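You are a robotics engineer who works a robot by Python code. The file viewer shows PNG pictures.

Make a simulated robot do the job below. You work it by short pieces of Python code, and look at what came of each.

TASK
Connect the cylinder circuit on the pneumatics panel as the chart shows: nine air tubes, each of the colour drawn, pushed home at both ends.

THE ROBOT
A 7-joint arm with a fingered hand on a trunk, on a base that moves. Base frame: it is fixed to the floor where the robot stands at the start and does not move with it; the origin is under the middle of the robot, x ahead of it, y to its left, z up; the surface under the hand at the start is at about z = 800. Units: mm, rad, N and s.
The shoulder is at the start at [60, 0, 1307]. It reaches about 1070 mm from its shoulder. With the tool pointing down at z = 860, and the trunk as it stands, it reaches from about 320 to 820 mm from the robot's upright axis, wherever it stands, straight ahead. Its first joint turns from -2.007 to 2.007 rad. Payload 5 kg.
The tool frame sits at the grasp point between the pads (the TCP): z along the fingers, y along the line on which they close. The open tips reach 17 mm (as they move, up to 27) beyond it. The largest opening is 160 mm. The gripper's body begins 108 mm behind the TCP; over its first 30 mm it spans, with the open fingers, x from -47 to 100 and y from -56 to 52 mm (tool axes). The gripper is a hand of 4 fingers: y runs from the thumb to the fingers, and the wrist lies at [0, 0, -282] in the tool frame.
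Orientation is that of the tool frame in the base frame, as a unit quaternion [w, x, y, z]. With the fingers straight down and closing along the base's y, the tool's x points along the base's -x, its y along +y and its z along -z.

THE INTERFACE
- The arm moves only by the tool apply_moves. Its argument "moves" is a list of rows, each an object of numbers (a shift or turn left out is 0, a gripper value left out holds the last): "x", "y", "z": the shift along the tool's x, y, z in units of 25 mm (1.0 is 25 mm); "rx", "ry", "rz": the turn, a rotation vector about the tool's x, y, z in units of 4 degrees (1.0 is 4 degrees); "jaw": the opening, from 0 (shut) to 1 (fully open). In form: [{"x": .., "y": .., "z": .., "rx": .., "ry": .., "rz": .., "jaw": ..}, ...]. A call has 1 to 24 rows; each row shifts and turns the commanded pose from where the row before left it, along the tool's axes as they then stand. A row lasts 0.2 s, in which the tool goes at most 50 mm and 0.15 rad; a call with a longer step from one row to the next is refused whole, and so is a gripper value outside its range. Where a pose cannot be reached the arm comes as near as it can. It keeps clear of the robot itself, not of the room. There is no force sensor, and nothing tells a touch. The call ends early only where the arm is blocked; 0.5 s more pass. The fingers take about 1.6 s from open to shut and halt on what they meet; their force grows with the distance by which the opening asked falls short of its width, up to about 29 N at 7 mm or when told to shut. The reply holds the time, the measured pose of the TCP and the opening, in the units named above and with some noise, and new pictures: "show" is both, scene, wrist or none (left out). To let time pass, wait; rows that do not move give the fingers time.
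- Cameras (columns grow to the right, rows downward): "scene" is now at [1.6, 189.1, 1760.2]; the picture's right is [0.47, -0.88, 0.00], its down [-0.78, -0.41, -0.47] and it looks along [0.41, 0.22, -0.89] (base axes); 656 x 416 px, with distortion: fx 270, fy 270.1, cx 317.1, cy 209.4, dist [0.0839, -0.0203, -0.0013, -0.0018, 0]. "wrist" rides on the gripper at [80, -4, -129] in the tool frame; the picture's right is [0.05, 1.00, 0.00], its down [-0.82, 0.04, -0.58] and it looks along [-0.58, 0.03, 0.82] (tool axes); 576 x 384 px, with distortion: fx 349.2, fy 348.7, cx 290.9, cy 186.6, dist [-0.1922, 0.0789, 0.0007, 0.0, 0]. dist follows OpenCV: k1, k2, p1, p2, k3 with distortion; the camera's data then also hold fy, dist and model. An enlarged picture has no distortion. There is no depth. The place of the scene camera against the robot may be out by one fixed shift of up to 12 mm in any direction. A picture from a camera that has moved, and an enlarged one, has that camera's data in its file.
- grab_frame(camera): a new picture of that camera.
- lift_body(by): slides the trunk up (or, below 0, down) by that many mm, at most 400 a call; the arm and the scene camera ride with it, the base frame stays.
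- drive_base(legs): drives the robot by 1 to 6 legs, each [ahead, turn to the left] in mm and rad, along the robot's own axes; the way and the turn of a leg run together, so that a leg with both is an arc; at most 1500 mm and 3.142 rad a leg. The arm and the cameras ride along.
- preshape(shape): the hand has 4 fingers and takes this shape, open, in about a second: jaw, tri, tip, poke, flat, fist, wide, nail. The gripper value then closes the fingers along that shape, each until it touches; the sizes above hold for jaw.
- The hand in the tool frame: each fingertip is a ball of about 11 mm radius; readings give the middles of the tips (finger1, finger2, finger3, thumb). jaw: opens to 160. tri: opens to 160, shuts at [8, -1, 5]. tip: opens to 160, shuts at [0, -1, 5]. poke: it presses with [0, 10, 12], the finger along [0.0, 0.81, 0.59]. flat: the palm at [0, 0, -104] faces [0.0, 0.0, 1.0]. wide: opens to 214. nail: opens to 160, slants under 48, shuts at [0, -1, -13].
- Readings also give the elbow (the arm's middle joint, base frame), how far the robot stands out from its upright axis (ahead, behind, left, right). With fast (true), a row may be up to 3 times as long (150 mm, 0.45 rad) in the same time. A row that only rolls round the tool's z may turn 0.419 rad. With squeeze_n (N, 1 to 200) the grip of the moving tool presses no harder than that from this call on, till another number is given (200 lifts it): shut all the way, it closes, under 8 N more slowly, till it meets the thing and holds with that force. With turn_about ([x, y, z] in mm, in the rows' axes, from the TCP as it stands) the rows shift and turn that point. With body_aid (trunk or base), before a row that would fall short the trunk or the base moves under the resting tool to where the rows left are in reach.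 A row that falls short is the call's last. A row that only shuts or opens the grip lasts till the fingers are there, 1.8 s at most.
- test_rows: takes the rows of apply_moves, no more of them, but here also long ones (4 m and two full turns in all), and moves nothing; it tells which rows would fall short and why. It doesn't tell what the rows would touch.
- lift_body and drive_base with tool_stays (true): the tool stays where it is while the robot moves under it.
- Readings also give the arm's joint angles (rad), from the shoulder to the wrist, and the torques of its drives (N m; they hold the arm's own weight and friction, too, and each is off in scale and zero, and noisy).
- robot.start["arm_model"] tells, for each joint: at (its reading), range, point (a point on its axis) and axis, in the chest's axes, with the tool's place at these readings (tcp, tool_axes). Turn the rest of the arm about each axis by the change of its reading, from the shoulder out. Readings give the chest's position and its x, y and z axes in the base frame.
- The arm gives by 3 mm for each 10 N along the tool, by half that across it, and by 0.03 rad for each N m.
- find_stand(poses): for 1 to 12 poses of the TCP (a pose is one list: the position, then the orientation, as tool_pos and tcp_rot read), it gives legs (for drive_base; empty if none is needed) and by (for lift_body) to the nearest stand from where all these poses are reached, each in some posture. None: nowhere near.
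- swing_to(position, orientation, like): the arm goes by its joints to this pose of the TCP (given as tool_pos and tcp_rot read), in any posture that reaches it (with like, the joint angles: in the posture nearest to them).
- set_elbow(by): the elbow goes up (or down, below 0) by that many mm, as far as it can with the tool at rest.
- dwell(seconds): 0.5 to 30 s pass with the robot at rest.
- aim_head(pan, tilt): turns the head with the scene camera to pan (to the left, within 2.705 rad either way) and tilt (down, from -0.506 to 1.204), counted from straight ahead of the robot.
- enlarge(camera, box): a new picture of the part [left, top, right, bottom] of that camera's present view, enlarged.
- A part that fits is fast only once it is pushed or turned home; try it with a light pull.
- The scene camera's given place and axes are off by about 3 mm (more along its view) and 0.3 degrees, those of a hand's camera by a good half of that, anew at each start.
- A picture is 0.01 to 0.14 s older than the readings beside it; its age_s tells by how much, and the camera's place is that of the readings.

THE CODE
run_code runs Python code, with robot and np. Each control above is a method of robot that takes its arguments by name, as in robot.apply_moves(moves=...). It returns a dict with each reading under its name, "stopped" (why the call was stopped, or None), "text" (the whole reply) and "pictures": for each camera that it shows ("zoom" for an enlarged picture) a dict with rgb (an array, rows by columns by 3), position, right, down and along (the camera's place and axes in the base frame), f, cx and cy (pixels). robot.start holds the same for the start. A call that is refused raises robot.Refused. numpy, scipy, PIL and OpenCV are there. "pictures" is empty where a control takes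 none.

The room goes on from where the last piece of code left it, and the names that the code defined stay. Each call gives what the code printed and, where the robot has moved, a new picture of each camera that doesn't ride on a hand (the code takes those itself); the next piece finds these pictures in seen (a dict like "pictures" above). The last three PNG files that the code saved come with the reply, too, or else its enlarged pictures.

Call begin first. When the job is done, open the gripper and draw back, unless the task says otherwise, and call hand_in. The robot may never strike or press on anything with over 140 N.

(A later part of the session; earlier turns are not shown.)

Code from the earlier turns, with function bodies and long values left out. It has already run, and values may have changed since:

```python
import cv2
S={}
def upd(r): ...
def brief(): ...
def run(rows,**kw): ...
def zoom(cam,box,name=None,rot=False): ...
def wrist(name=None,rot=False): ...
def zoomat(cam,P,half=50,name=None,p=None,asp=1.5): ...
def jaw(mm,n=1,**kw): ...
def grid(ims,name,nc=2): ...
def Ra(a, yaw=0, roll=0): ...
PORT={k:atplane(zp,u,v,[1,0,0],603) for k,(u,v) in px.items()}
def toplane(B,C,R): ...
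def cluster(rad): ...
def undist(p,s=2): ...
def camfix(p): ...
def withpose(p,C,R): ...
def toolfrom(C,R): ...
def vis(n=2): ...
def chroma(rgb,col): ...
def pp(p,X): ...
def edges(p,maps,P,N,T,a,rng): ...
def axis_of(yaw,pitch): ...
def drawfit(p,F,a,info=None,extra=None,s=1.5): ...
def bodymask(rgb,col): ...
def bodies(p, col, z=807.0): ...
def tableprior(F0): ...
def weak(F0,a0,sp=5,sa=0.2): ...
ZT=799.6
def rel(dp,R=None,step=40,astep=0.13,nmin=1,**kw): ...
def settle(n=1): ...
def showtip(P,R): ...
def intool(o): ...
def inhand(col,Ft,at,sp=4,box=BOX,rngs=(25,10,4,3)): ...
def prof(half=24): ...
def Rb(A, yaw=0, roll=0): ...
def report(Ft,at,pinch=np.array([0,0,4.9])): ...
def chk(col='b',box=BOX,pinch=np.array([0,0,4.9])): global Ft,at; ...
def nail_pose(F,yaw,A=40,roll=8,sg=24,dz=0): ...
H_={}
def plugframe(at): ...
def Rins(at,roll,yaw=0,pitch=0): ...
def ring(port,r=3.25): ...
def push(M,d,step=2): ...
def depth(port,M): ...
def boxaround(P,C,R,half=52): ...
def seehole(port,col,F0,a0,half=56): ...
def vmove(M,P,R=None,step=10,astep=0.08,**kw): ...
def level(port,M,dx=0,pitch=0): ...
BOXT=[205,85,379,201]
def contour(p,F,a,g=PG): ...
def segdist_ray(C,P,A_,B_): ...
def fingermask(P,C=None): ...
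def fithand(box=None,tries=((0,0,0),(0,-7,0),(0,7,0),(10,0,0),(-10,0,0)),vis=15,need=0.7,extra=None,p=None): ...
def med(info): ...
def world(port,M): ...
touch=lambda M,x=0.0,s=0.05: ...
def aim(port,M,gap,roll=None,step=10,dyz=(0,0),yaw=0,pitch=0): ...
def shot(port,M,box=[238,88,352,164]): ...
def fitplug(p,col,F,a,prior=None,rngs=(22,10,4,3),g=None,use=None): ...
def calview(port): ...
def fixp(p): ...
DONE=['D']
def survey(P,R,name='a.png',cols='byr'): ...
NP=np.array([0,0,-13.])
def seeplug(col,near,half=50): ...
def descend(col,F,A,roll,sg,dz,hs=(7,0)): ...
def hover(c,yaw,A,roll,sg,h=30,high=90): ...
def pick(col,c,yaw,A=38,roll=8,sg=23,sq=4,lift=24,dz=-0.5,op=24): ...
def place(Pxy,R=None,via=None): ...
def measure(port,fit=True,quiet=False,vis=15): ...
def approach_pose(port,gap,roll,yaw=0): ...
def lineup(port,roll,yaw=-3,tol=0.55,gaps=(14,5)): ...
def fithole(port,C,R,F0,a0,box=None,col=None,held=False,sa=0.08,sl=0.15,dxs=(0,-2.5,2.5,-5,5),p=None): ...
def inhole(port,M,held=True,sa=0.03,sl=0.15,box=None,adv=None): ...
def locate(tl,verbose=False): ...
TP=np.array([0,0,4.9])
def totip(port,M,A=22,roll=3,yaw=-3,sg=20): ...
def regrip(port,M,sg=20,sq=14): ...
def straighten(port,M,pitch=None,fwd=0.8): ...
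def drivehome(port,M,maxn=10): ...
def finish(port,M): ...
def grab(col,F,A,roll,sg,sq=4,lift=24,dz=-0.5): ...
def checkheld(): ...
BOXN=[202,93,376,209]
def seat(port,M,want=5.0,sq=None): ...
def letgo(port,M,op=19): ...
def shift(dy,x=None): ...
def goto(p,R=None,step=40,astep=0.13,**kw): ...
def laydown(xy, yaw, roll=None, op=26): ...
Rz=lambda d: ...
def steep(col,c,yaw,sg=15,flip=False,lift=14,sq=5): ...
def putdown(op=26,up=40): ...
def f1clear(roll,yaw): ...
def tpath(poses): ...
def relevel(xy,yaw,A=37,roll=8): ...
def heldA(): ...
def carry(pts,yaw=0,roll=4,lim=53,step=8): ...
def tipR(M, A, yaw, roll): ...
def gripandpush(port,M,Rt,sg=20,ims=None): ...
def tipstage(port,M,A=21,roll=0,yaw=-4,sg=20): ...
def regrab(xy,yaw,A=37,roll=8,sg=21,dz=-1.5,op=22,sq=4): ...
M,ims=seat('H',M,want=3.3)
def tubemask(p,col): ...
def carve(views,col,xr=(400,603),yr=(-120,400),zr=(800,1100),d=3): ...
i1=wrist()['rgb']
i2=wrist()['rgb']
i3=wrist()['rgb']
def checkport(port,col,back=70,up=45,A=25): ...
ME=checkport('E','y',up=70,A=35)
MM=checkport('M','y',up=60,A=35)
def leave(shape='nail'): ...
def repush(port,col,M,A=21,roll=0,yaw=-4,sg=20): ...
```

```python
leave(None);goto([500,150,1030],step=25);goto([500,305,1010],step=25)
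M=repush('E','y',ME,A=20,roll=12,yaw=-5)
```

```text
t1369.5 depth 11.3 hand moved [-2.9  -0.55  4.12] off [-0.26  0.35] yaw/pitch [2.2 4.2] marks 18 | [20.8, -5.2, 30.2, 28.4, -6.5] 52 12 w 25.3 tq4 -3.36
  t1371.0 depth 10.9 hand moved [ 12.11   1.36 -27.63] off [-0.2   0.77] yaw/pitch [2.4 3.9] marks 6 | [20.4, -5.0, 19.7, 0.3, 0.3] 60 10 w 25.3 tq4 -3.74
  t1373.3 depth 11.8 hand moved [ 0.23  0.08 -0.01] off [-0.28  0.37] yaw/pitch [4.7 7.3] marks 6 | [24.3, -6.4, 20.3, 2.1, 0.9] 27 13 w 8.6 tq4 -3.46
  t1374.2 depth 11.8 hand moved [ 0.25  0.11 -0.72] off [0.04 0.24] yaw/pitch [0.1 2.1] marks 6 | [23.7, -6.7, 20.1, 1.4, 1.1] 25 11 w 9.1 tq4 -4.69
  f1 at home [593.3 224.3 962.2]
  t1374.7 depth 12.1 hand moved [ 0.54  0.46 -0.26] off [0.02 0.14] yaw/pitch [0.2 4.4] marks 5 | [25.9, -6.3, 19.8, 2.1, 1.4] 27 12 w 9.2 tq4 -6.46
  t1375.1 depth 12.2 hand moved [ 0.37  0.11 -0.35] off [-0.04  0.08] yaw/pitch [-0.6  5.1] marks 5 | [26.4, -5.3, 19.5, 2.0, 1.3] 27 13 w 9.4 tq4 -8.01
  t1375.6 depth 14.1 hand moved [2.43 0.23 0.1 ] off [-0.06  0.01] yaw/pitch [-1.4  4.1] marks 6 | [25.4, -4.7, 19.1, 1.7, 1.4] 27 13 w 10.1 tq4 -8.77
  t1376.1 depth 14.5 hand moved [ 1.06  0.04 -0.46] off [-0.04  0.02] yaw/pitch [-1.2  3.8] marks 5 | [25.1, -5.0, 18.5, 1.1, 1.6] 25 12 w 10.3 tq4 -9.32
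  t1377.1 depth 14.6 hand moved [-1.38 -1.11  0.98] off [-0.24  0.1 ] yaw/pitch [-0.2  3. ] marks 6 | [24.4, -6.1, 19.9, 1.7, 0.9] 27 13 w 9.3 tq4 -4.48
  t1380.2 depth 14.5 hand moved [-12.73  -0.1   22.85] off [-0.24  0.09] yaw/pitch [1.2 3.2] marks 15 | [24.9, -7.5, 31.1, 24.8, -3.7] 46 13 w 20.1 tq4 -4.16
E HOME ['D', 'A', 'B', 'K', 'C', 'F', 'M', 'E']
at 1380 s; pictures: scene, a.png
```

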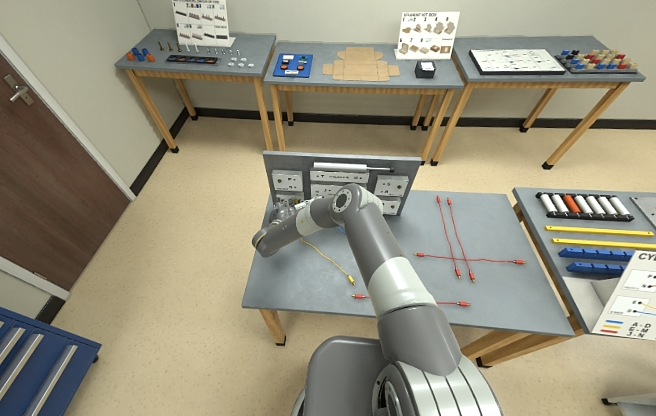

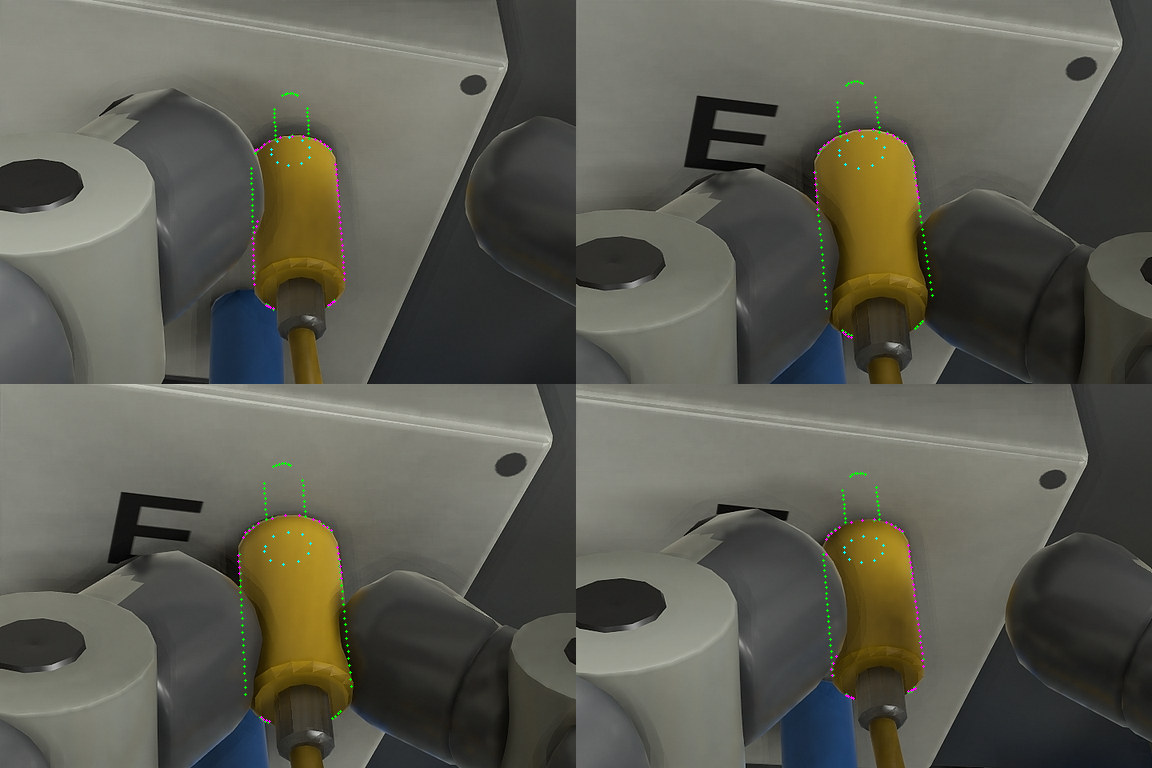

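```python
def upv(R):
    u=np.cross(R[:,1],[1,0,0]);return u/np.linalg.norm(u)
XV=np.array([1.,0,0])
def finish(port,M):
    push(M,[1.5,0,0]);M1=inhole(port,M,sa=0.02);lag=M['lag']+1.5-(M1['tp'][0]-M['tp'][0])
    push(M1,[-lag-2.0,0,0],step=3);M2=inhole(port,M1,sa=0.02)
    push(M2,[2,0,0]);jaw(21,1,squeeze_n=200);push(M2,-12*XV+24*upv(M2['tR']),step=8);settle()
    M3=inhole(port,dict(M2,F=PORT[port].copy(),a=np.array([1.,0,0])),held=False,sa=0.05)
    ok=M3['d']>13.5 and M2['d']>13.5
    if ok and port not in DONE: DONE.append(port)
    print(port,'HOME' if ok else 'NOT HOME',DONE);return M3
def tipstage(port,M,A=21,roll=0,yaw=-4,sg=20,up=34):
    push(M,-6*XV+24*upv(M['tR']),step=8);rel([-6,0,up-24],step=10);rel([-34,0,4],step=16);upd(robot.preshape(shape='tip'));jaw(26,1,squeeze_n=200)
    H_.update(P=TP,box=BOXT);Mg=dict(a=axis_of(np.arctan2(M['a'][1],M['a'][0]),np.radians(8.5)));Rt=tipR(Mg,A,yaw,roll);Pc=M['F']-sg*M['a']
    goto(Pc-14*XV+(up+8)*upv(Rt)-Rt@TP,Rt,step=12,astep=0.1);goto(Pc-8*XV+25*upv(Rt)-Rt@TP,Rt,step=10);settle()
    M=inhole(port,dict(M,tp=S['p']),held=False,sa=0.3,sl=0.4)
    if M['info']['n']<40: grid([M['img'],wrist()['rgb']],'a.png');raise RuntimeError('plug not found in the hole')
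    return gripandpush(port,M,tipR(M,A,yaw,roll),sg)
leave();goto([430,220,1020],Ra(45,0),step=25)
out=survey([380,120,1020],Ra(62,0),'a.png','yr')
c=[o for o in out if o[0]=='y' and o[1][0]<380][0]
Pg,Rg=nail_pose(c[1]+13*axis_of(np.radians(c[2]),0),c[2],37,8,21)
tpath([([340,100,960],Ra(55,-70,4)),(Pg+[0,0,90],Rg),(Pg,Rg)]);
```

```text
t 1386.8 T [ 378.34  120.42 1019.2 ] z [0.47, -0.0, -0.883] x [0.883, -0.004, 0.47] w 158.7 q [0.61, 1.1, 1.03, 2.27, 1.31, -1.1, 0.62] stop None
y [519.03 370.14] 63
y [293.84  61.04] -146
r [229.7   32.26] 90
11 would fall short: row 10 (row 10: joint 5 at its end (1 is at the shoulder); short by 3.0 mm and 0.035 rad; another posture of the arm reaches the last pose; with body_aid the robot looks for a place from which the rows are in reach)
fingertips at the last pose, as now bent (base frame): [[55.0, 264.0, 856.0], [82.0, 259.0, 815.0], [56.0, 301.0, 809.0], [261.0, 220.0, 791.0]]
at 1387 s; pictures: scene, a.png
```

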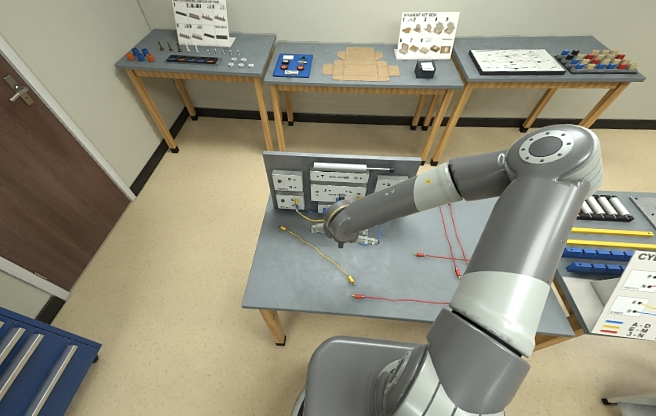

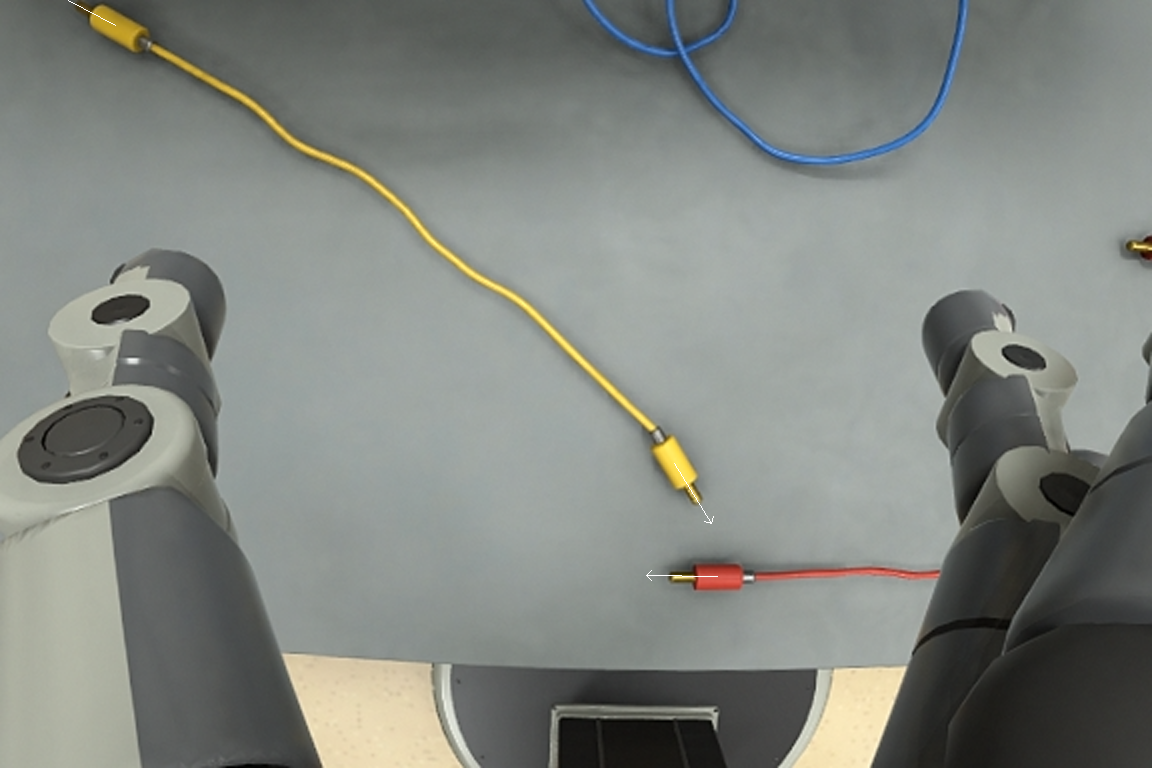

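```python
jaw(24,1,squeeze_n=200)
Pg,Rg=nail_pose(c[1]+13*axis_of(np.radians(c[2]),0),c[2],72,3,20)
r=tpath([([340,100,960],Ra(70,-70,3)),(Pg+[0,0,90],Rg),(Pg,Rg)]);assert 'short' not in r['text'][:40]
goto([340,100,960],Ra(70,-70,3))
F=hover(c[1],c[2],72,3,20);brief()
o=descend('y',F,72,3,20,-0.5);Ft,at=intool(o);H_.update(F=Ft,a=at,col='y',box=[202,100,376,216],P=NP,k=1.0)
jaw(0,1,squeeze_n=5);rel([0,0,16],step=8);H_['F']=Ft-at;checkheld();run([dict(jaw=0),dict(x=0)],squeeze_n=9)
for P,y in (([280,-20,835],-125),([270,-110,835],-100),([300,-140,835],-70),([350,-120,835],-35),([390,-90,835],-5)):
    goto(P,Ra(72,y,3),step=10,astep=0.08);checkheld()
z=zoomat('scene',[400,50,850],80);grid([cv2.resize(H_['img'],(576,384)),wrist()['rgb'],z['rgb']],'a.png');brief()
```

```text
11 every row is in reach
fingertips at the last pose, as now bent (base frame): [[49.0, 253.0, 832.0], [157.0, 257.0, 816.0], [62.0, 308.0, 812.0], [200.0, 248.0, 816.0]]
t 1396.1 T [295.16  60.32 830.8 ] z [-0.285, -0.129, -0.95] x [-0.779, -0.547, 0.308] w 23.3 q [0.33, 1.37, 0.64, 1.7, 2.3, -1.04, 2.22] stop None
  plug [286.24  55.41 807.23] -146.1 85 move [  1.25   5.29 -21.52]
  plug [284.43  53.74 807.61] -146.1 78 move [-0.45 -1.71 -7.23]
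  left over [ 0.48 -0.48 -0.02] 85
  held {'A': 73.3, 'yaw': -3.2, 'sg': 19.7, 'off': 5.2, 'y': -0.4} (47, 58) w 6.8
  held {'A': 75.7, 'yaw': -1.3, 'sg': 19.8, 'off': 6.9, 'y': -0.5} (43, 57) w 4.2
  held {'A': 76.1, 'yaw': -1.2, 'sg': 19.8, 'off': 6.6, 'y': -0.5} (43, 57) w 4.2
  held {'A': 76.5, 'yaw': -0.8, 'sg': 19.7, 'off': 6.2, 'y': -0.6} (44, 56) w 4.9
  held {'A': 76.0, 'yaw': -0.8, 'sg': 19.8, 'off': 6.5, 'y': -0.6} (43, 56) w 5.0
  held {'A': 76.5, 'yaw': -0.8, 'sg': 19.6, 'off': 7.4, 'y': -0.6} (44, 57) w 5.0
t 1412.4 T [388.2  -89.87 836.1 ] z [0.306, -0.079, -0.949] x [0.948, -0.065, 0.311] w 5.0 q [0.63, 1.23, 0.5, 1.96, 1.02, -0.59, 0.39] stop None
at 1412 s; pictures: scene, a.png
```

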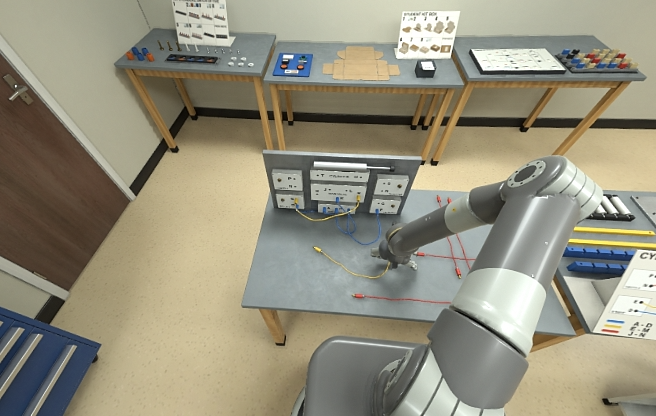

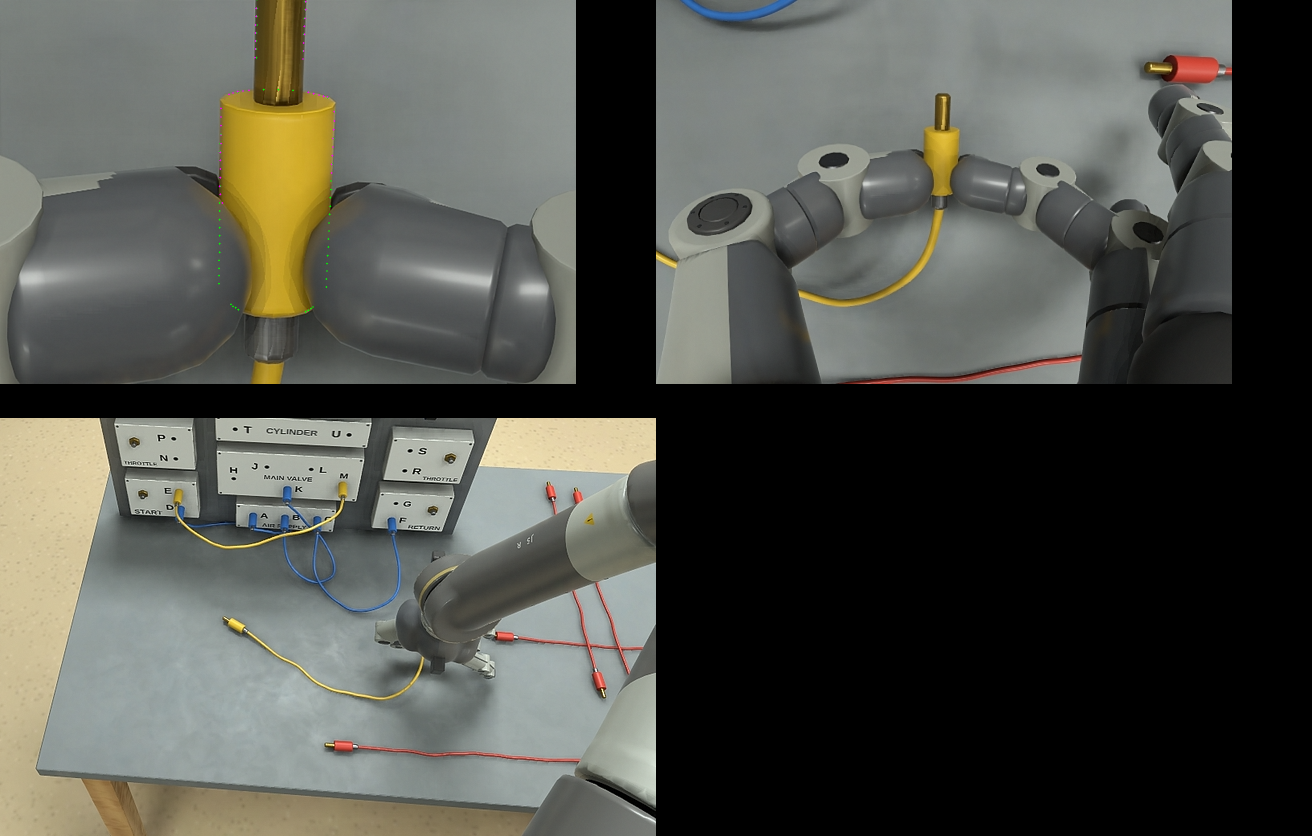

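```python
goto([395,-70,845],Ra(55,-12,6),step=10,astep=0.08);H_['box']=BOXN
ims=relevel([400,-70],-15,A=35)
run([dict(jaw=0),dict(x=0)],squeeze_n=8);run([dict(jaw=0),dict(x=0),dict(x=0)],squeeze_n=12);checkheld()
carry([[430,-70,860,-12],[470,-65,895,-8],[505,-55,915,-5]],roll=2)
grid(ims+[cv2.resize(H_['img'],(576,384)),wrist()['rgb']],'a.png')
```

```text
held {'A': 76.5, 'yaw': -0.9, 'sg': 19.5, 'off': 7.3, 'y': -0.4} (45, 57) w 5.0
12 {'A': 74.8, 'yaw': -0.9, 'sg': 19.7, 'off': 9.2, 'y': -0.6} (46, 56) 4.7
7 {'A': 73.6, 'yaw': -1.1, 'sg': 19.8, 'off': 9.2, 'y': -0.5} (46, 56) 4.6
3 {'A': 71.0, 'yaw': -2.3, 'sg': 19.2, 'off': 13.7, 'y': -0.3} (55, 57) 5.2
0 {'A': 75.2, 'yaw': -4.0, 'sg': 17.7, 'off': 15.1, 'y': 0.2} (53, 58) 4.9
-1.5 {'A': 78.9, 'yaw': -6.0, 'sg': 16.3, 'off': 16.5, 'y': 1.6} (51, 55) 5.0
  held {'A': 74.5, 'yaw': -1.9, 'sg': 18.0, 'off': 15.6, 'y': -0.2} (53, 55) w 4.7
Traceback (most recent call last):
  File "code158", line 2, in <module>
    ims=relevel([400,-70],-15,A=35)
  File "code129", line 8, in relevel
    rel([0,0,22],step=6);checkheld();return ims+[cv2.resize(H_['img'],(576,384))]
                         ~~~~~~~~~^^
  File "code88", line 12, in checkheld
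    if rp['off']>14 or S['r']['width']<2 or H_['n'][0]<0.5*H_['n'][1]: grid([cv2.resize(H_['img'],(576,384)),wrist()['rgb']],'a.png');raise RuntimeError('not held')
                                                                                                                                      ^^^^^^^^^^^^^^^^^^^^^^^^^^^^^^
RuntimeError: not held
at 1431 s; pictures: scene, a.png
```

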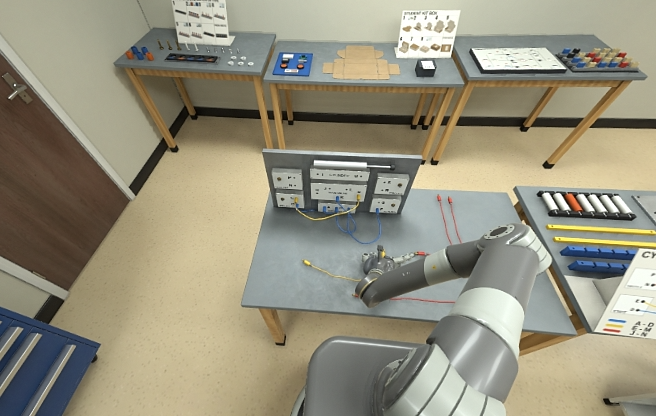

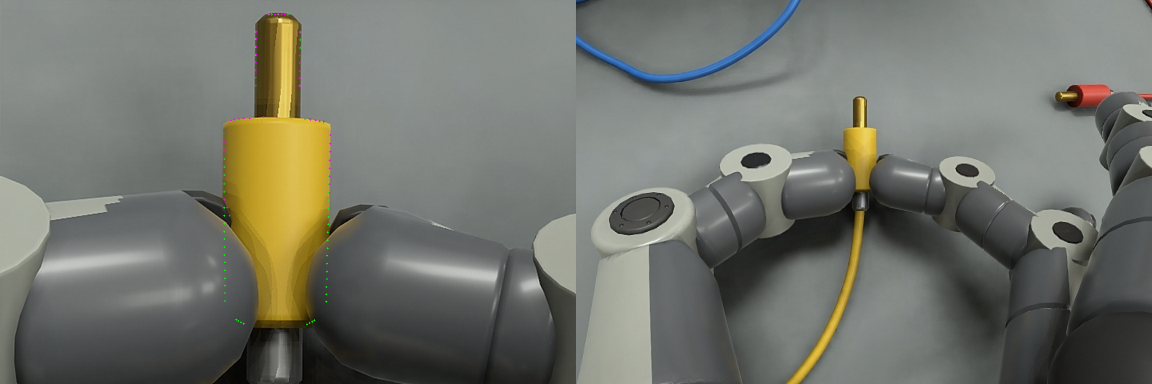

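```python
def refit(As=(35,45,55,65,75),sg=21,off=8.5):
    p=zoom('wrist',H_['box']);res_=[]
    for A in As:
        a=np.array([np.sin(np.radians(A)),0,np.cos(np.radians(A))]);dn=np.array([-a[2],0,a[0]])
        H_.update(a=a,F=NP+sg*a+off*dn);F,a,info=fithand(tries=((0,0,0),),p=p)
        rr=float(np.sqrt(np.mean(np.minimum(np.abs(info['r']),3)**2))) if len(info['r']) else 9
        print('   ',A,report(F,a,NP),info['n'],info['tot'],round(rr,2));res_.append((info['n']/info['tot']-0.2*rr-0.03*max(0,report(F,a,NP)['off']-10.5),F,a))
    _,F,a=max(res_,key=lambda t:t[0]);H_.update(F=F,a=a);checkheld()
refit()
grid([cv2.resize(H_['img'],(576,384))],'a.png',1)
```

```text
35 {'A': 46.1, 'yaw': -2.5, 'sg': 19.0, 'off': 7.6, 'y': -0.5} 19 47 0.85
    45 {'A': 55.3, 'yaw': -2.6, 'sg': 22.3, 'off': 10.2, 'y': -0.5} 53 55 0.46
    55 {'A': 55.3, 'yaw': -2.6, 'sg': 22.3, 'off': 10.2, 'y': -0.5} 53 55 0.47
    65 {'A': 75.3, 'yaw': -2.8, 'sg': 17.5, 'off': 16.5, 'y': -0.7} 53 55 0.62
    75 {'A': 75.6, 'yaw': -2.8, 'sg': 17.4, 'off': 16.3, 'y': -0.7} 53 55 0.62
  held {'A': 55.4, 'yaw': -2.6, 'sg': 22.3, 'off': 10.2, 'y': -0.5} (53, 55) w 4.7
at 1431 s; pictures: a.png
```

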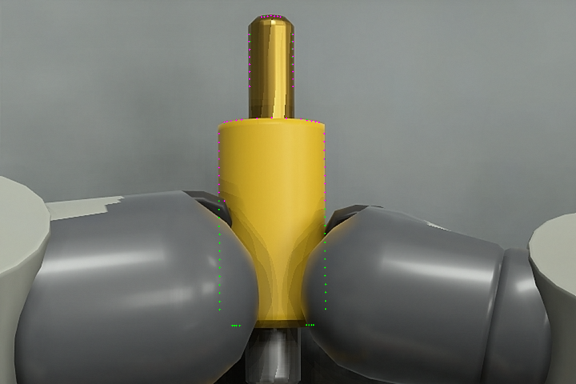

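```python
ims=regrab([410,-85],-32,A=35,sg=21,op=20)
run([dict(jaw=0),dict(x=0)],squeeze_n=8);run([dict(jaw=0),dict(x=0),dict(x=0)],squeeze_n=12);checkheld()
carry([[435,-80,855,-25],[470,-68,890,-14],[505,-55,915,-5]],roll=3)
grid(ims+[cv2.resize(H_['img'],(576,384)),wrist()['rgb']],'a.png')
```

```text
held {'A': 55.4, 'yaw': -2.6, 'sg': 22.3, 'off': 10.0, 'y': -0.6} (52, 54) w 4.3
  plug [424.2  -97.87 807.02] -37.6 72 move [ 5.29 -4.85 -2.59]
  before {'A': 34.8, 'yaw': 0.1, 'sg': 21.4, 'off': 8.2, 'y': 6.6} [[30.3, 123.6, -14.9], [-0.8, 20.2, -10.5], [-30.4, 123.2, -14.3], [-0.3, -22.8, -13.6]]
  held {'A': 33.9, 'yaw': 2.8, 'sg': 20.5, 'off': 5.8, 'y': 4.3} (55, 56) w 10.2
  held {'A': 42.4, 'yaw': 2.0, 'sg': 20.4, 'off': 8.1, 'y': 3.5} (49, 51) w 9.1
  held {'A': 42.6, 'yaw': 1.1, 'sg': 20.9, 'off': 8.8, 'y': 3.9} (47, 48) w 6.8
[435 -80 855 -25]  held {'A': 43.6, 'yaw': 0.4, 'sg': 20.7, 'off': 8.9, 'y': 4.1} (50, 50) w 6.7
[470 -68 890 -14]  held {'A': 45.0, 'yaw': 0.4, 'sg': 20.8, 'off': 10.0, 'y': 4.1} (49, 49) w 6.7
[505 -55 915  -5]  held {'A': 45.8, 'yaw': 0.5, 'sg': 20.5, 'off': 9.4, 'y': 4.0} (48, 49) w 6.7
at 1453 s; pictures: scene, a.png
```

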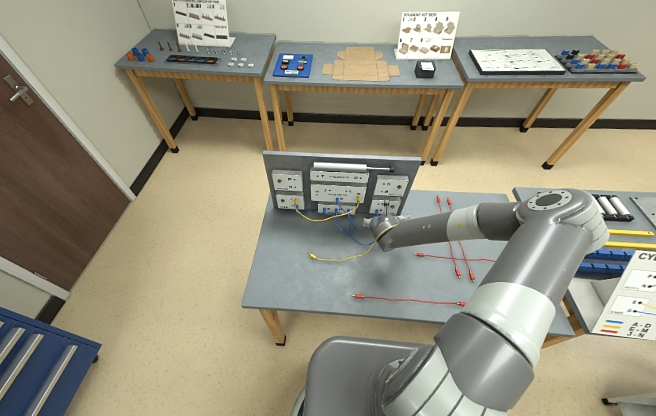

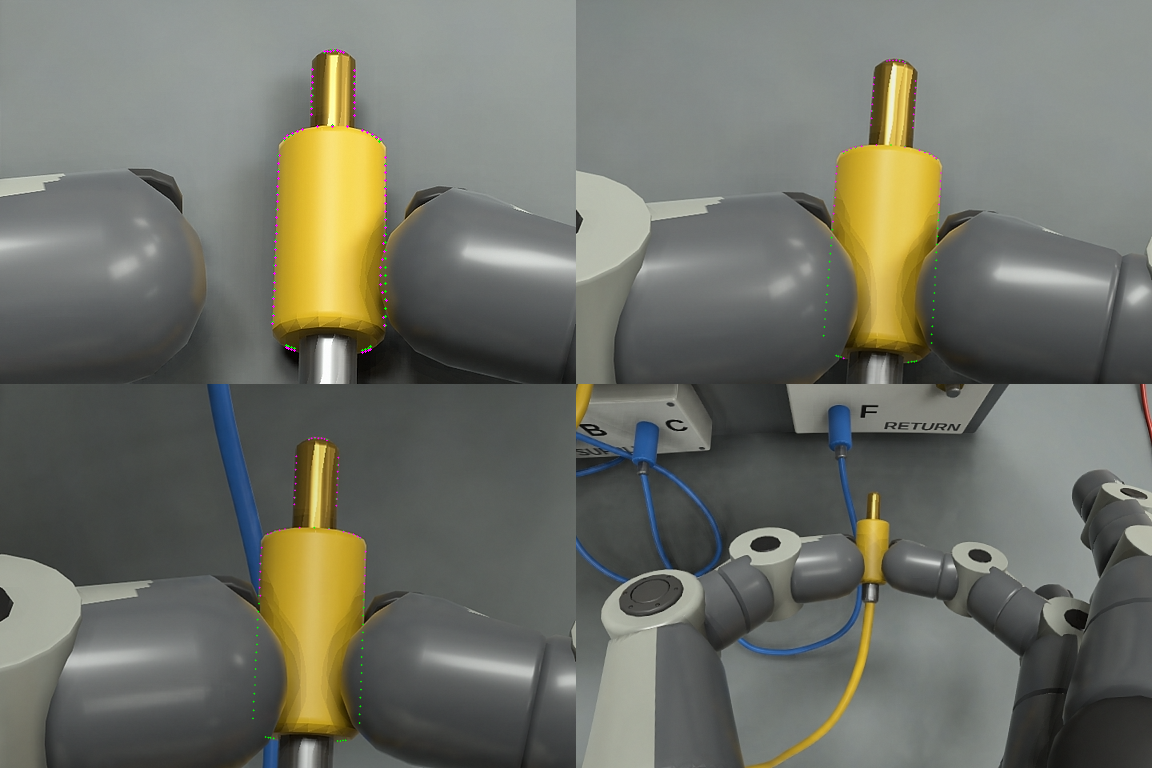

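```python
P1,R1=approach_pose('G',40,4,-1);goto(P1,R1,step=7,astep=0.06);checkheld();print(f1clear(4,-1))
assert heldA()<53
M=lineup('G',4,yaw=-1);im=wrist()['rgb']
M,ims=seat('G',M,want=4.5)
grid([im]+ims+[wrist()['rgb']],'b.png');brief()
```

```text
held {'A': 47.3, 'yaw': 2.2, 'sg': 20.4, 'off': 9.7, 'y': 3.4} (49, 53) w 6.5
{'f1': array([ 11.9, -90.5,  24.8]), 'f3': array([-42.4, -95.2, -16. ]), 'cam': np.float64(-24.2)}
  t1454.8 tip-port [-42.23   0.92   2.04] yaw/pitch [-2.6  1.6] marks 16 0.12 | hand [47.3, 2.2, 20.4, 9.7, 3.4] (49, 53) w 6.5 tq4 -2.17
  t1457.5 tip-port [-14.59  -0.47   0.64] yaw/pitch [-1.5 -0.2] marks 17 0.12 | hand [46.8, 2.6, 20.1, 8.5, 3.4] (48, 52) w 6.7 tq4 -2.41
  t1460.6 tip-port [-7.15  0.21  0.86] yaw/pitch [-0.4  0. ] marks 19 0.09 | hand [46.9, 1.6, 20.0, 8.6, 3.8] (48, 53) w 6.4 tq4 -3.37
  t1462.8 tip-port [-1.82 -1.6  -0.68] yaw/pitch [-0.7 -1.4] marks 19 0.07 | hand [45.6, 1.6, 20.2, 8.2, 3.7] (48, 49) w 6.3 tq4 -2.62
  t1465.0 tip-port [-1.22 -1.07 -0.91] yaw/pitch [-0.6  0.4] marks 17 0.07 | hand [46.1, 1.6, 20.1, 8.3, 3.7] (48, 49) w 6.3 tq4 -1.16
  t1465.6 tip-port [-2.16 -0.43 -0.07] yaw/pitch [-0.5  1.3] marks 18 0.07 | hand [46.9, 1.6, 20.0, 8.5, 3.7] (48, 49) w 6.3 tq4 -0.82
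  f1 [ 599.66 -145.58  937.89]
  t1466.4 depth 1.2 hand moved [3.11 0.23 0.97] off [-0.33  0.1 ] yaw/pitch [-0.6  1.4] marks 16 | [47.0, 1.3, 20.2, 9.3, 3.8] 36 12 w 6.3 tq4 -1.69
  t1467.0 depth 2.8 hand moved [1.48 0.46 0.57] off [0.11 0.08] yaw/pitch [-0.7  1.3] marks 16 | [46.9, 1.5, 20.4, 9.8, 3.8] 34 12 w 6.3 tq4 -2.47
  t1467.6 depth 3.9 hand moved [ 1.14  0.19 -0.28] off [0.14 0.06] yaw/pitch [-1.1  1.7] marks 17 | [47.2, 1.9, 20.3, 9.8, 3.7] 30 13 w 6.1 tq4 -2.87
  t1467.9 depth 4.8 hand moved [ 0.89  0.18 -0.02] off [0.17 0.05] yaw/pitch [-1.5  2.1] marks 15 | [47.6, 2.4, 20.3, 9.9, 3.7] 28 13 w 6.1 tq4 -3.09
t 1467.9 T [586.27 -45.63 910.9 ] z [0.7, -0.041, -0.713] x [0.714, 0.056, 0.698] w 6.1 q [0.65, 1.38, 0.74, 1.71, 0.62, -0.76, 0.53] stop None
at 1468 s; pictures: scene, b.png
```

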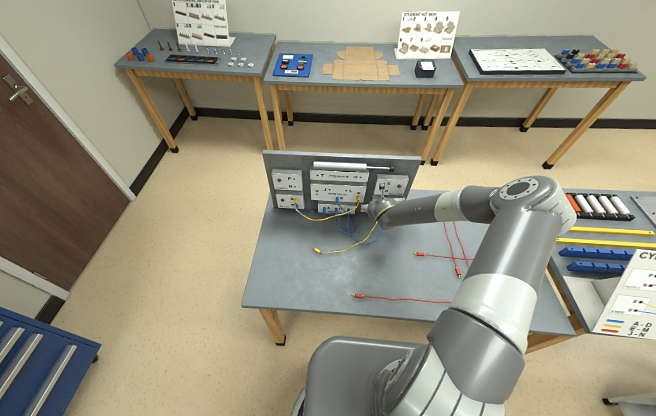

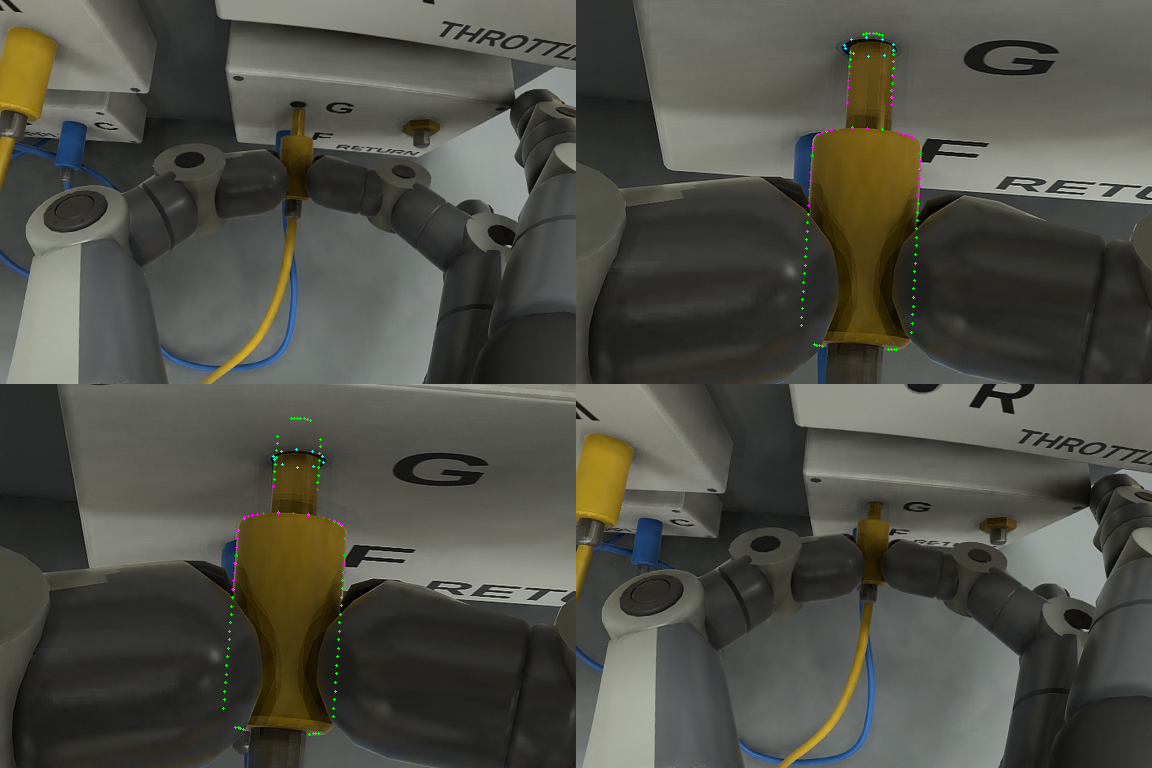

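```python
def letgo(port,M,op=19,back=1.5):
    push(M,[-back,0,-0.7]);jaw(op,2,squeeze_n=200);return inhole(port,M,held=False,sa=0.2,sl=0.4)
M=letgo('G',M,back=3);grid([M['img'],wrist()['rgb']],'b.png')
if M['d']>2: M=tipstage('G',M,A=21,roll=4,yaw=-4)
```

```text
t1470.0 depth 4.5 hand moved [ 0.56  3.87 -0.41] off [0.35 0.41] yaw/pitch [-2.5  4. ] marks 12 | [49.5, 4.2, 19.4, 10.3, 6.7] 50 13 w 18.9 tq4 -3.16
  t1479.9 depth 4.4 hand moved [-2.4   0.25  3.42] off [0.4  1.03] yaw/pitch [-2.1  6.9] marks 14 | [19.7, -4.5, 27.3, 28.9, 0.1] 67 13 w 26.5 tq4 2.46
  t1481.5 depth 4.3 hand moved [ 10.9   -1.71 -26.5 ] off [0.44 1.08] yaw/pitch [-2.1  6.6] marks 6 | [20.8, -4.2, 19.5, 0.9, 0.5] 66 13 w 26.5 tq4 1.71
  t1482.2 depth 4.2 hand moved [ 0.06 -1.15 -1.17] off [0.44 1.07] yaw/pitch [-2.1  6.5] marks 6 | [21.2, -4.1, 19.6, 0.4, -0.5] 65 13 w 26.5 tq4 1.88
  t1484.8 depth 6.2 hand moved [ 0.44  0.37 -0.04] off [0.21 0.19] yaw/pitch [ 4.3 11.5] marks 5 | [26.9, -9.8, 20.7, 3.2, 2.8] 30 13 w 11.1 tq4 1.48
  t1486.1 depth 5.1 hand moved [-1.    0.19  0.02] off [0.28 0.16] yaw/pitch [-1.   2.4] marks 5 | [24.5, -8.7, 20.6, 2.4, 2.7] 26 12 w 11.1 tq4 1.11
  f1 at home [ 587.9 -138.2  950.7]
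  t1486.8 depth 6.1 hand moved [ 1.08  0.23 -0.37] off [0.13 0.09] yaw/pitch [-1.8  4.2] marks 5 | [26.3, -7.8, 20.5, 3.0, 2.6] 23 12 w 11.1 tq4 -0.09
  t1487.3 depth 8.8 hand moved [ 3.07  0.   -0.44] off [0.14 0.03] yaw/pitch [-2.2  4.9] marks 5 | [27.0, -7.3, 20.3, 2.7, 2.6] 25 13 w 11.1 tq4 -0.32
  t1487.7 depth 9.1 hand moved [ 0.73  0.02 -0.01] off [0.13 0.02] yaw/pitch [-1.8  5.3] marks 5 | [27.5, -7.7, 19.7, 2.8, 2.8] 24 13 w 11.3 tq4 -1.28
  t1488.1 depth 9.6 hand moved [1.08 0.12 0.04] off [0.07 0.03] yaw/pitch [-1.6  5.2] marks 7 | [27.4, -7.9, 19.2, 2.7, 3.1] 26 13 w 11.5 tq4 -2.58
  t1488.5 depth 11.3 hand moved [ 2.71 -0.15 -0.87] off [0.16 0.03] yaw/pitch [-0.8  5.3] marks 7 | [27.6, -8.6, 18.3, 1.7, 3.3] 27 12 w 12.2 tq4 -3.36
  t1488.9 depth 14.7 hand moved [ 3.67 -0.18  0.05] off [ 0.17 -0.04] yaw/pitch [-0.7  4.2] marks 12 | [26.6, -8.8, 18.0, 1.2, 3.2] 29 13 w 12.2 tq4 -2.25
  t1490.3 depth 14.7 hand moved [0.39 0.26 0.04] off [ 0.17 -0.02] yaw/pitch [-0.2  4.4] marks 12 | [27.0, -9.3, 17.6, 1.3, 3.6] 28 13 w 12.3 tq4 -3.16
  t1491.1 depth 14.8 hand moved [-1.28 -0.3   0.31] off [ 0.17 -0.01] yaw/pitch [0.3 4.4] marks 12 | [26.7, -9.8, 18.9, 1.6, 3.4] 26 12 w 11.6 tq4 1.75
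  t1494.8 depth 14.3 hand moved [-10.85   1.76  24.02] off [0.19 0.17] yaw/pitch [0.1 3. ] marks 13 | [25.2, -9.8, 28.0, 25.5, 2.9] 65 13 w 20.1 tq4 1.25
G HOME ['D', 'A', 'B', 'K', 'C', 'F', 'M', 'E', 'G']
at 1495 s; pictures: scene, b.png, a.png
```

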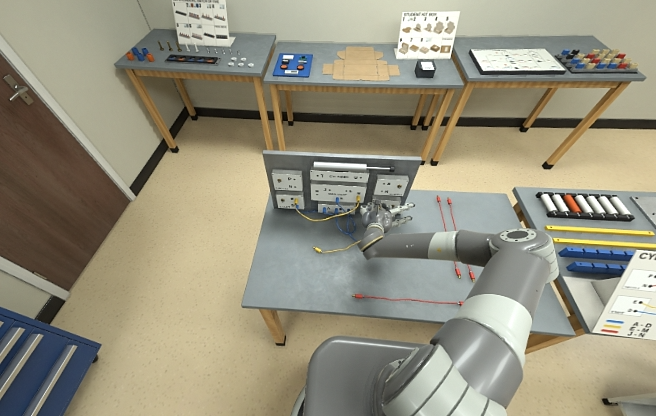

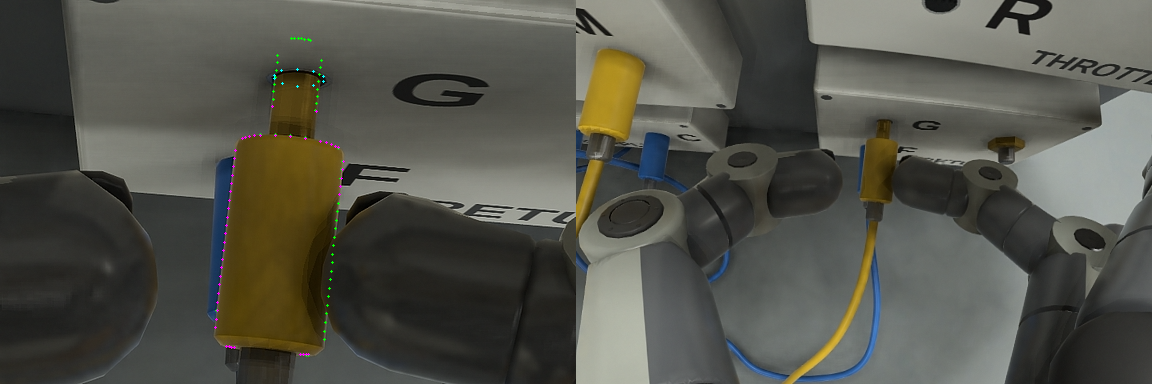

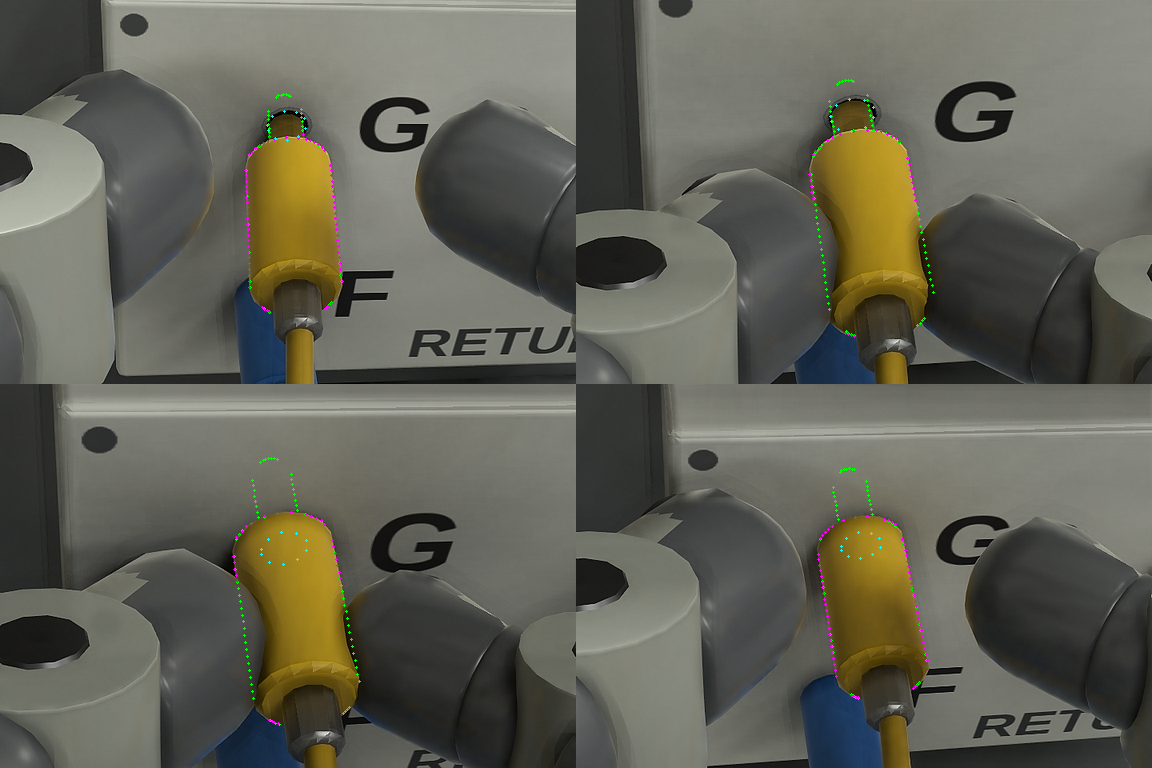

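```python
leave();goto([470,20,1030],Ra(42,0),step=25)
out=survey([420,130,1020],Ra(55,0),'a.png','y')
```

```text
t 1500.6 T [ 420.5   129.09 1019.9 ] z [0.571, 0.002, -0.821] x [0.821, -0.001, 0.571] w 160.3 q [0.65, 1.28, 1.11, 2.22, 1.21, -1.29, 0.63] stop None
y [617.15  14.49] 128
y [600.11  39.59] -59
y [416.84 200.29] 61
at 1501 s; pictures: scene, a.png
```

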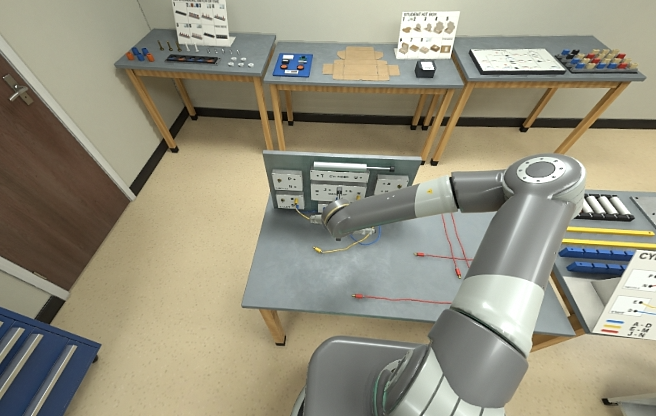

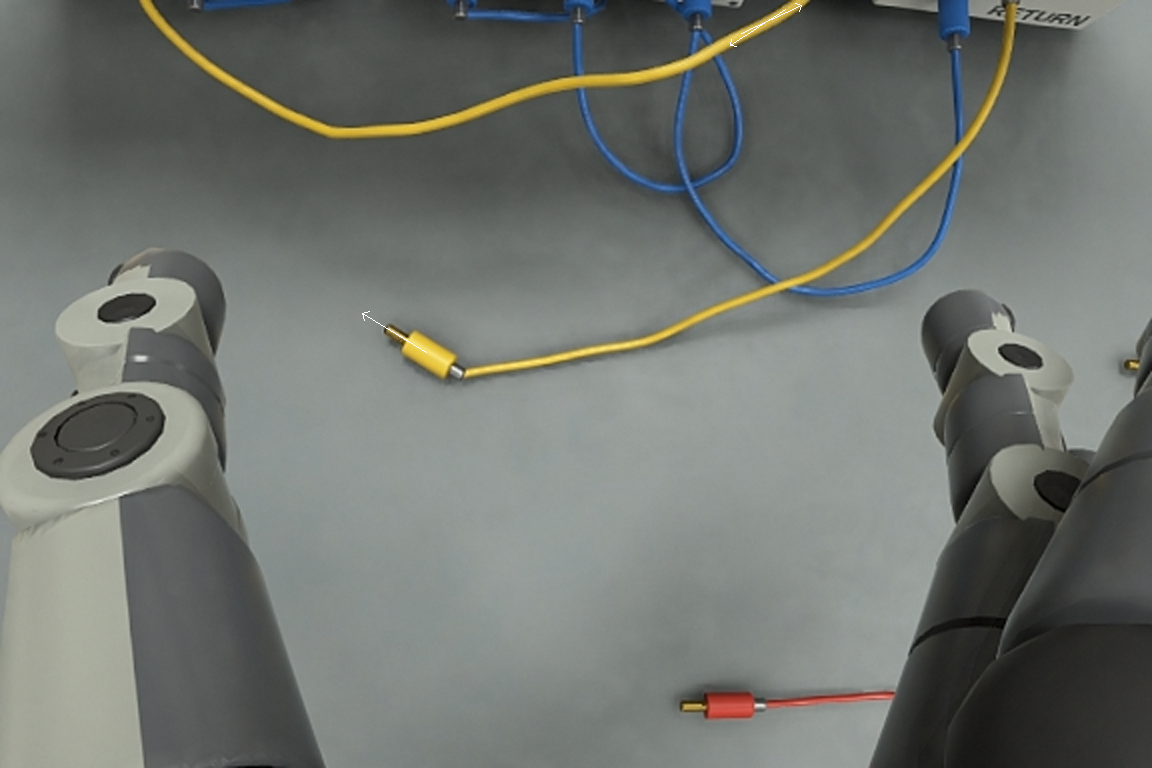

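```python
def hoverlow(c,yaw,A,roll,sg,d,h=28):
    F=np.array([c[0],c[1],ZT+7])+13*axis_of(np.radians(yaw),0);Pg,Rg=nail_pose(F,yaw,A,roll,sg)
    goto(Pg+[d[0],d[1],100],Rg);goto(Pg+[d[0],d[1],h],Rg,step=20);goto(Pg+[0,0,h],Rg,step=15);settle();S['yaw']=yaw;return F
jaw(24,1,squeeze_n=200)
F=hoverlow([417,200],60,35,8,21,(-80,10));brief();i0=wrist()['rgb']
ims=grab('y',F,35,8,21,lift=14,dz=-1.2)
run([dict(jaw=0),dict(x=0)],squeeze_n=8);run([dict(jaw=0),dict(x=0),dict(x=0)],squeeze_n=12);checkheld()
grid([i0]+ims+[wrist()['rgb']],'a.png')
```

```text
t 1509.5 T [419.38 202.77 833.3 ] z [0.482, 0.662, -0.574] x [0.192, 0.559, 0.807] w 23.8 q [0.82, 1.79, 0.81, 1.8, -0.48, -0.27, 0.13] stop None
  plug [422.55 210.64 807.22] 61.2 83 move [  0.61  -0.19 -20.65]
  plug [422.49 210.37 807.27] 61.2 85 move [ 0.69  0.81 -5.56]
  left over [-0.17 -0.48 -3.1 ] 80
  held {'A': 35.1, 'yaw': -1.7, 'sg': 19.8, 'off': 6.1, 'y': -0.4} (54, 54) w 4.7
  held {'A': 35.1, 'yaw': -1.1, 'sg': 19.8, 'off': 6.1, 'y': -0.4} (54, 55) w 4.7
at 1516 s; pictures: scene, a.png
```

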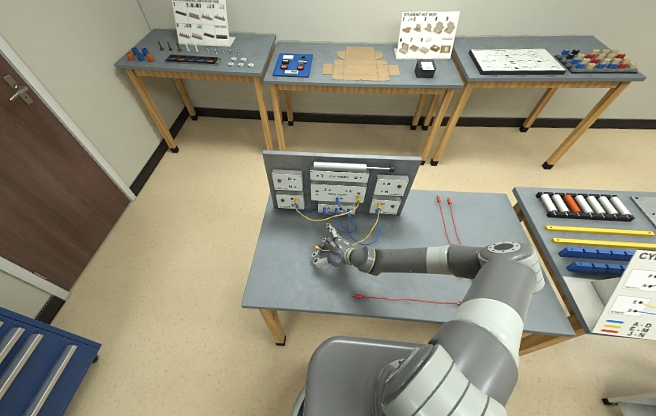

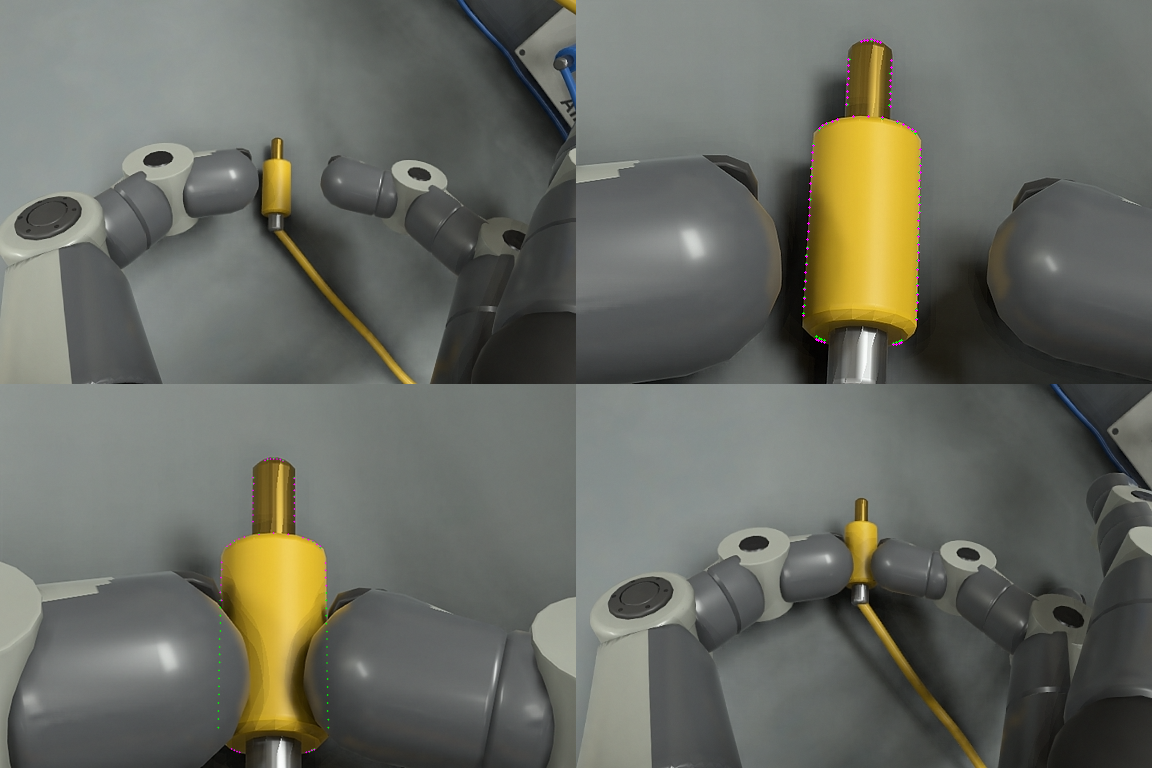

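```python
carry([[410,195,840,35],[420,190,880,12],[430,190,925,2],[445,195,965,-3]],roll=10)
carry([[480,205,985,-5],[525,215,980,-5]],roll=15)
print(f1clear(15,-5));i0=wrist()['rgb']
P1,R1=approach_pose('H',32,15,-5);goto(P1+[0,0,18],R1,step=7,astep=0.06);goto(P1,R1,step=7);checkheld()
assert heldA()<53
M=lineup('H',15,yaw=-5);brief();print(f1clear(15,-5));grid([i0,cv2.resize(H_['img'],(576,384)),wrist()['rgb']],'a.png')
```

```text
[410 195 840  35]  held {'A': 35.4, 'yaw': -1.4, 'sg': 19.9, 'off': 6.3, 'y': -0.3} (54, 55) w 4.6
[420 190 880  12]  held {'A': 35.6, 'yaw': -1.2, 'sg': 19.9, 'off': 6.2, 'y': -0.5} (52, 54) w 4.7
[430 190 925   2]  held {'A': 36.0, 'yaw': -1.3, 'sg': 19.9, 'off': 6.4, 'y': -0.4} (53, 54) w 4.7
[445 195 965  -3]  held {'A': 77.8, 'yaw': -2.0, 'sg': 11.4, 'off': 18.9, 'y': -0.5} (39, 52) w 4.7
Traceback (most recent call last):
  File "code165", line 1, in <module>
    carry([[410,195,840,35],[420,190,880,12],[430,190,925,2],[445,195,965,-3]],roll=10)
    ~~~~~^^^^^^^^^^^^^^^^^^^^^^^^^^^^^^^^^^^^^^^^^^^^^^^^^^^^^^^^^^^^^^^^^^^^^^^^^^^^^^
  File "code136", line 5, in carry
    goto(P[:3],Ra(min(heldA(),50),y_,roll),step=step,astep=0.06);print(np.round(P),end='');checkheld()
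                                                                                           ~~~~~~~~~^^
  File "code88", line 12, in checkheld
    if rp['off']>14 or S['r']['width']<2 or H_['n'][0]<0.5*H_['n'][1]: grid([cv2.resize(H_['img'],(576,384)),wrist()['rgb']],'a.png');raise RuntimeError('not held')
                                                                                                                                      ^^^^^^^^^^^^^^^^^^^^^^^^^^^^^^
RuntimeError: not held
at 1524 s; pictures: scene, a.png
```

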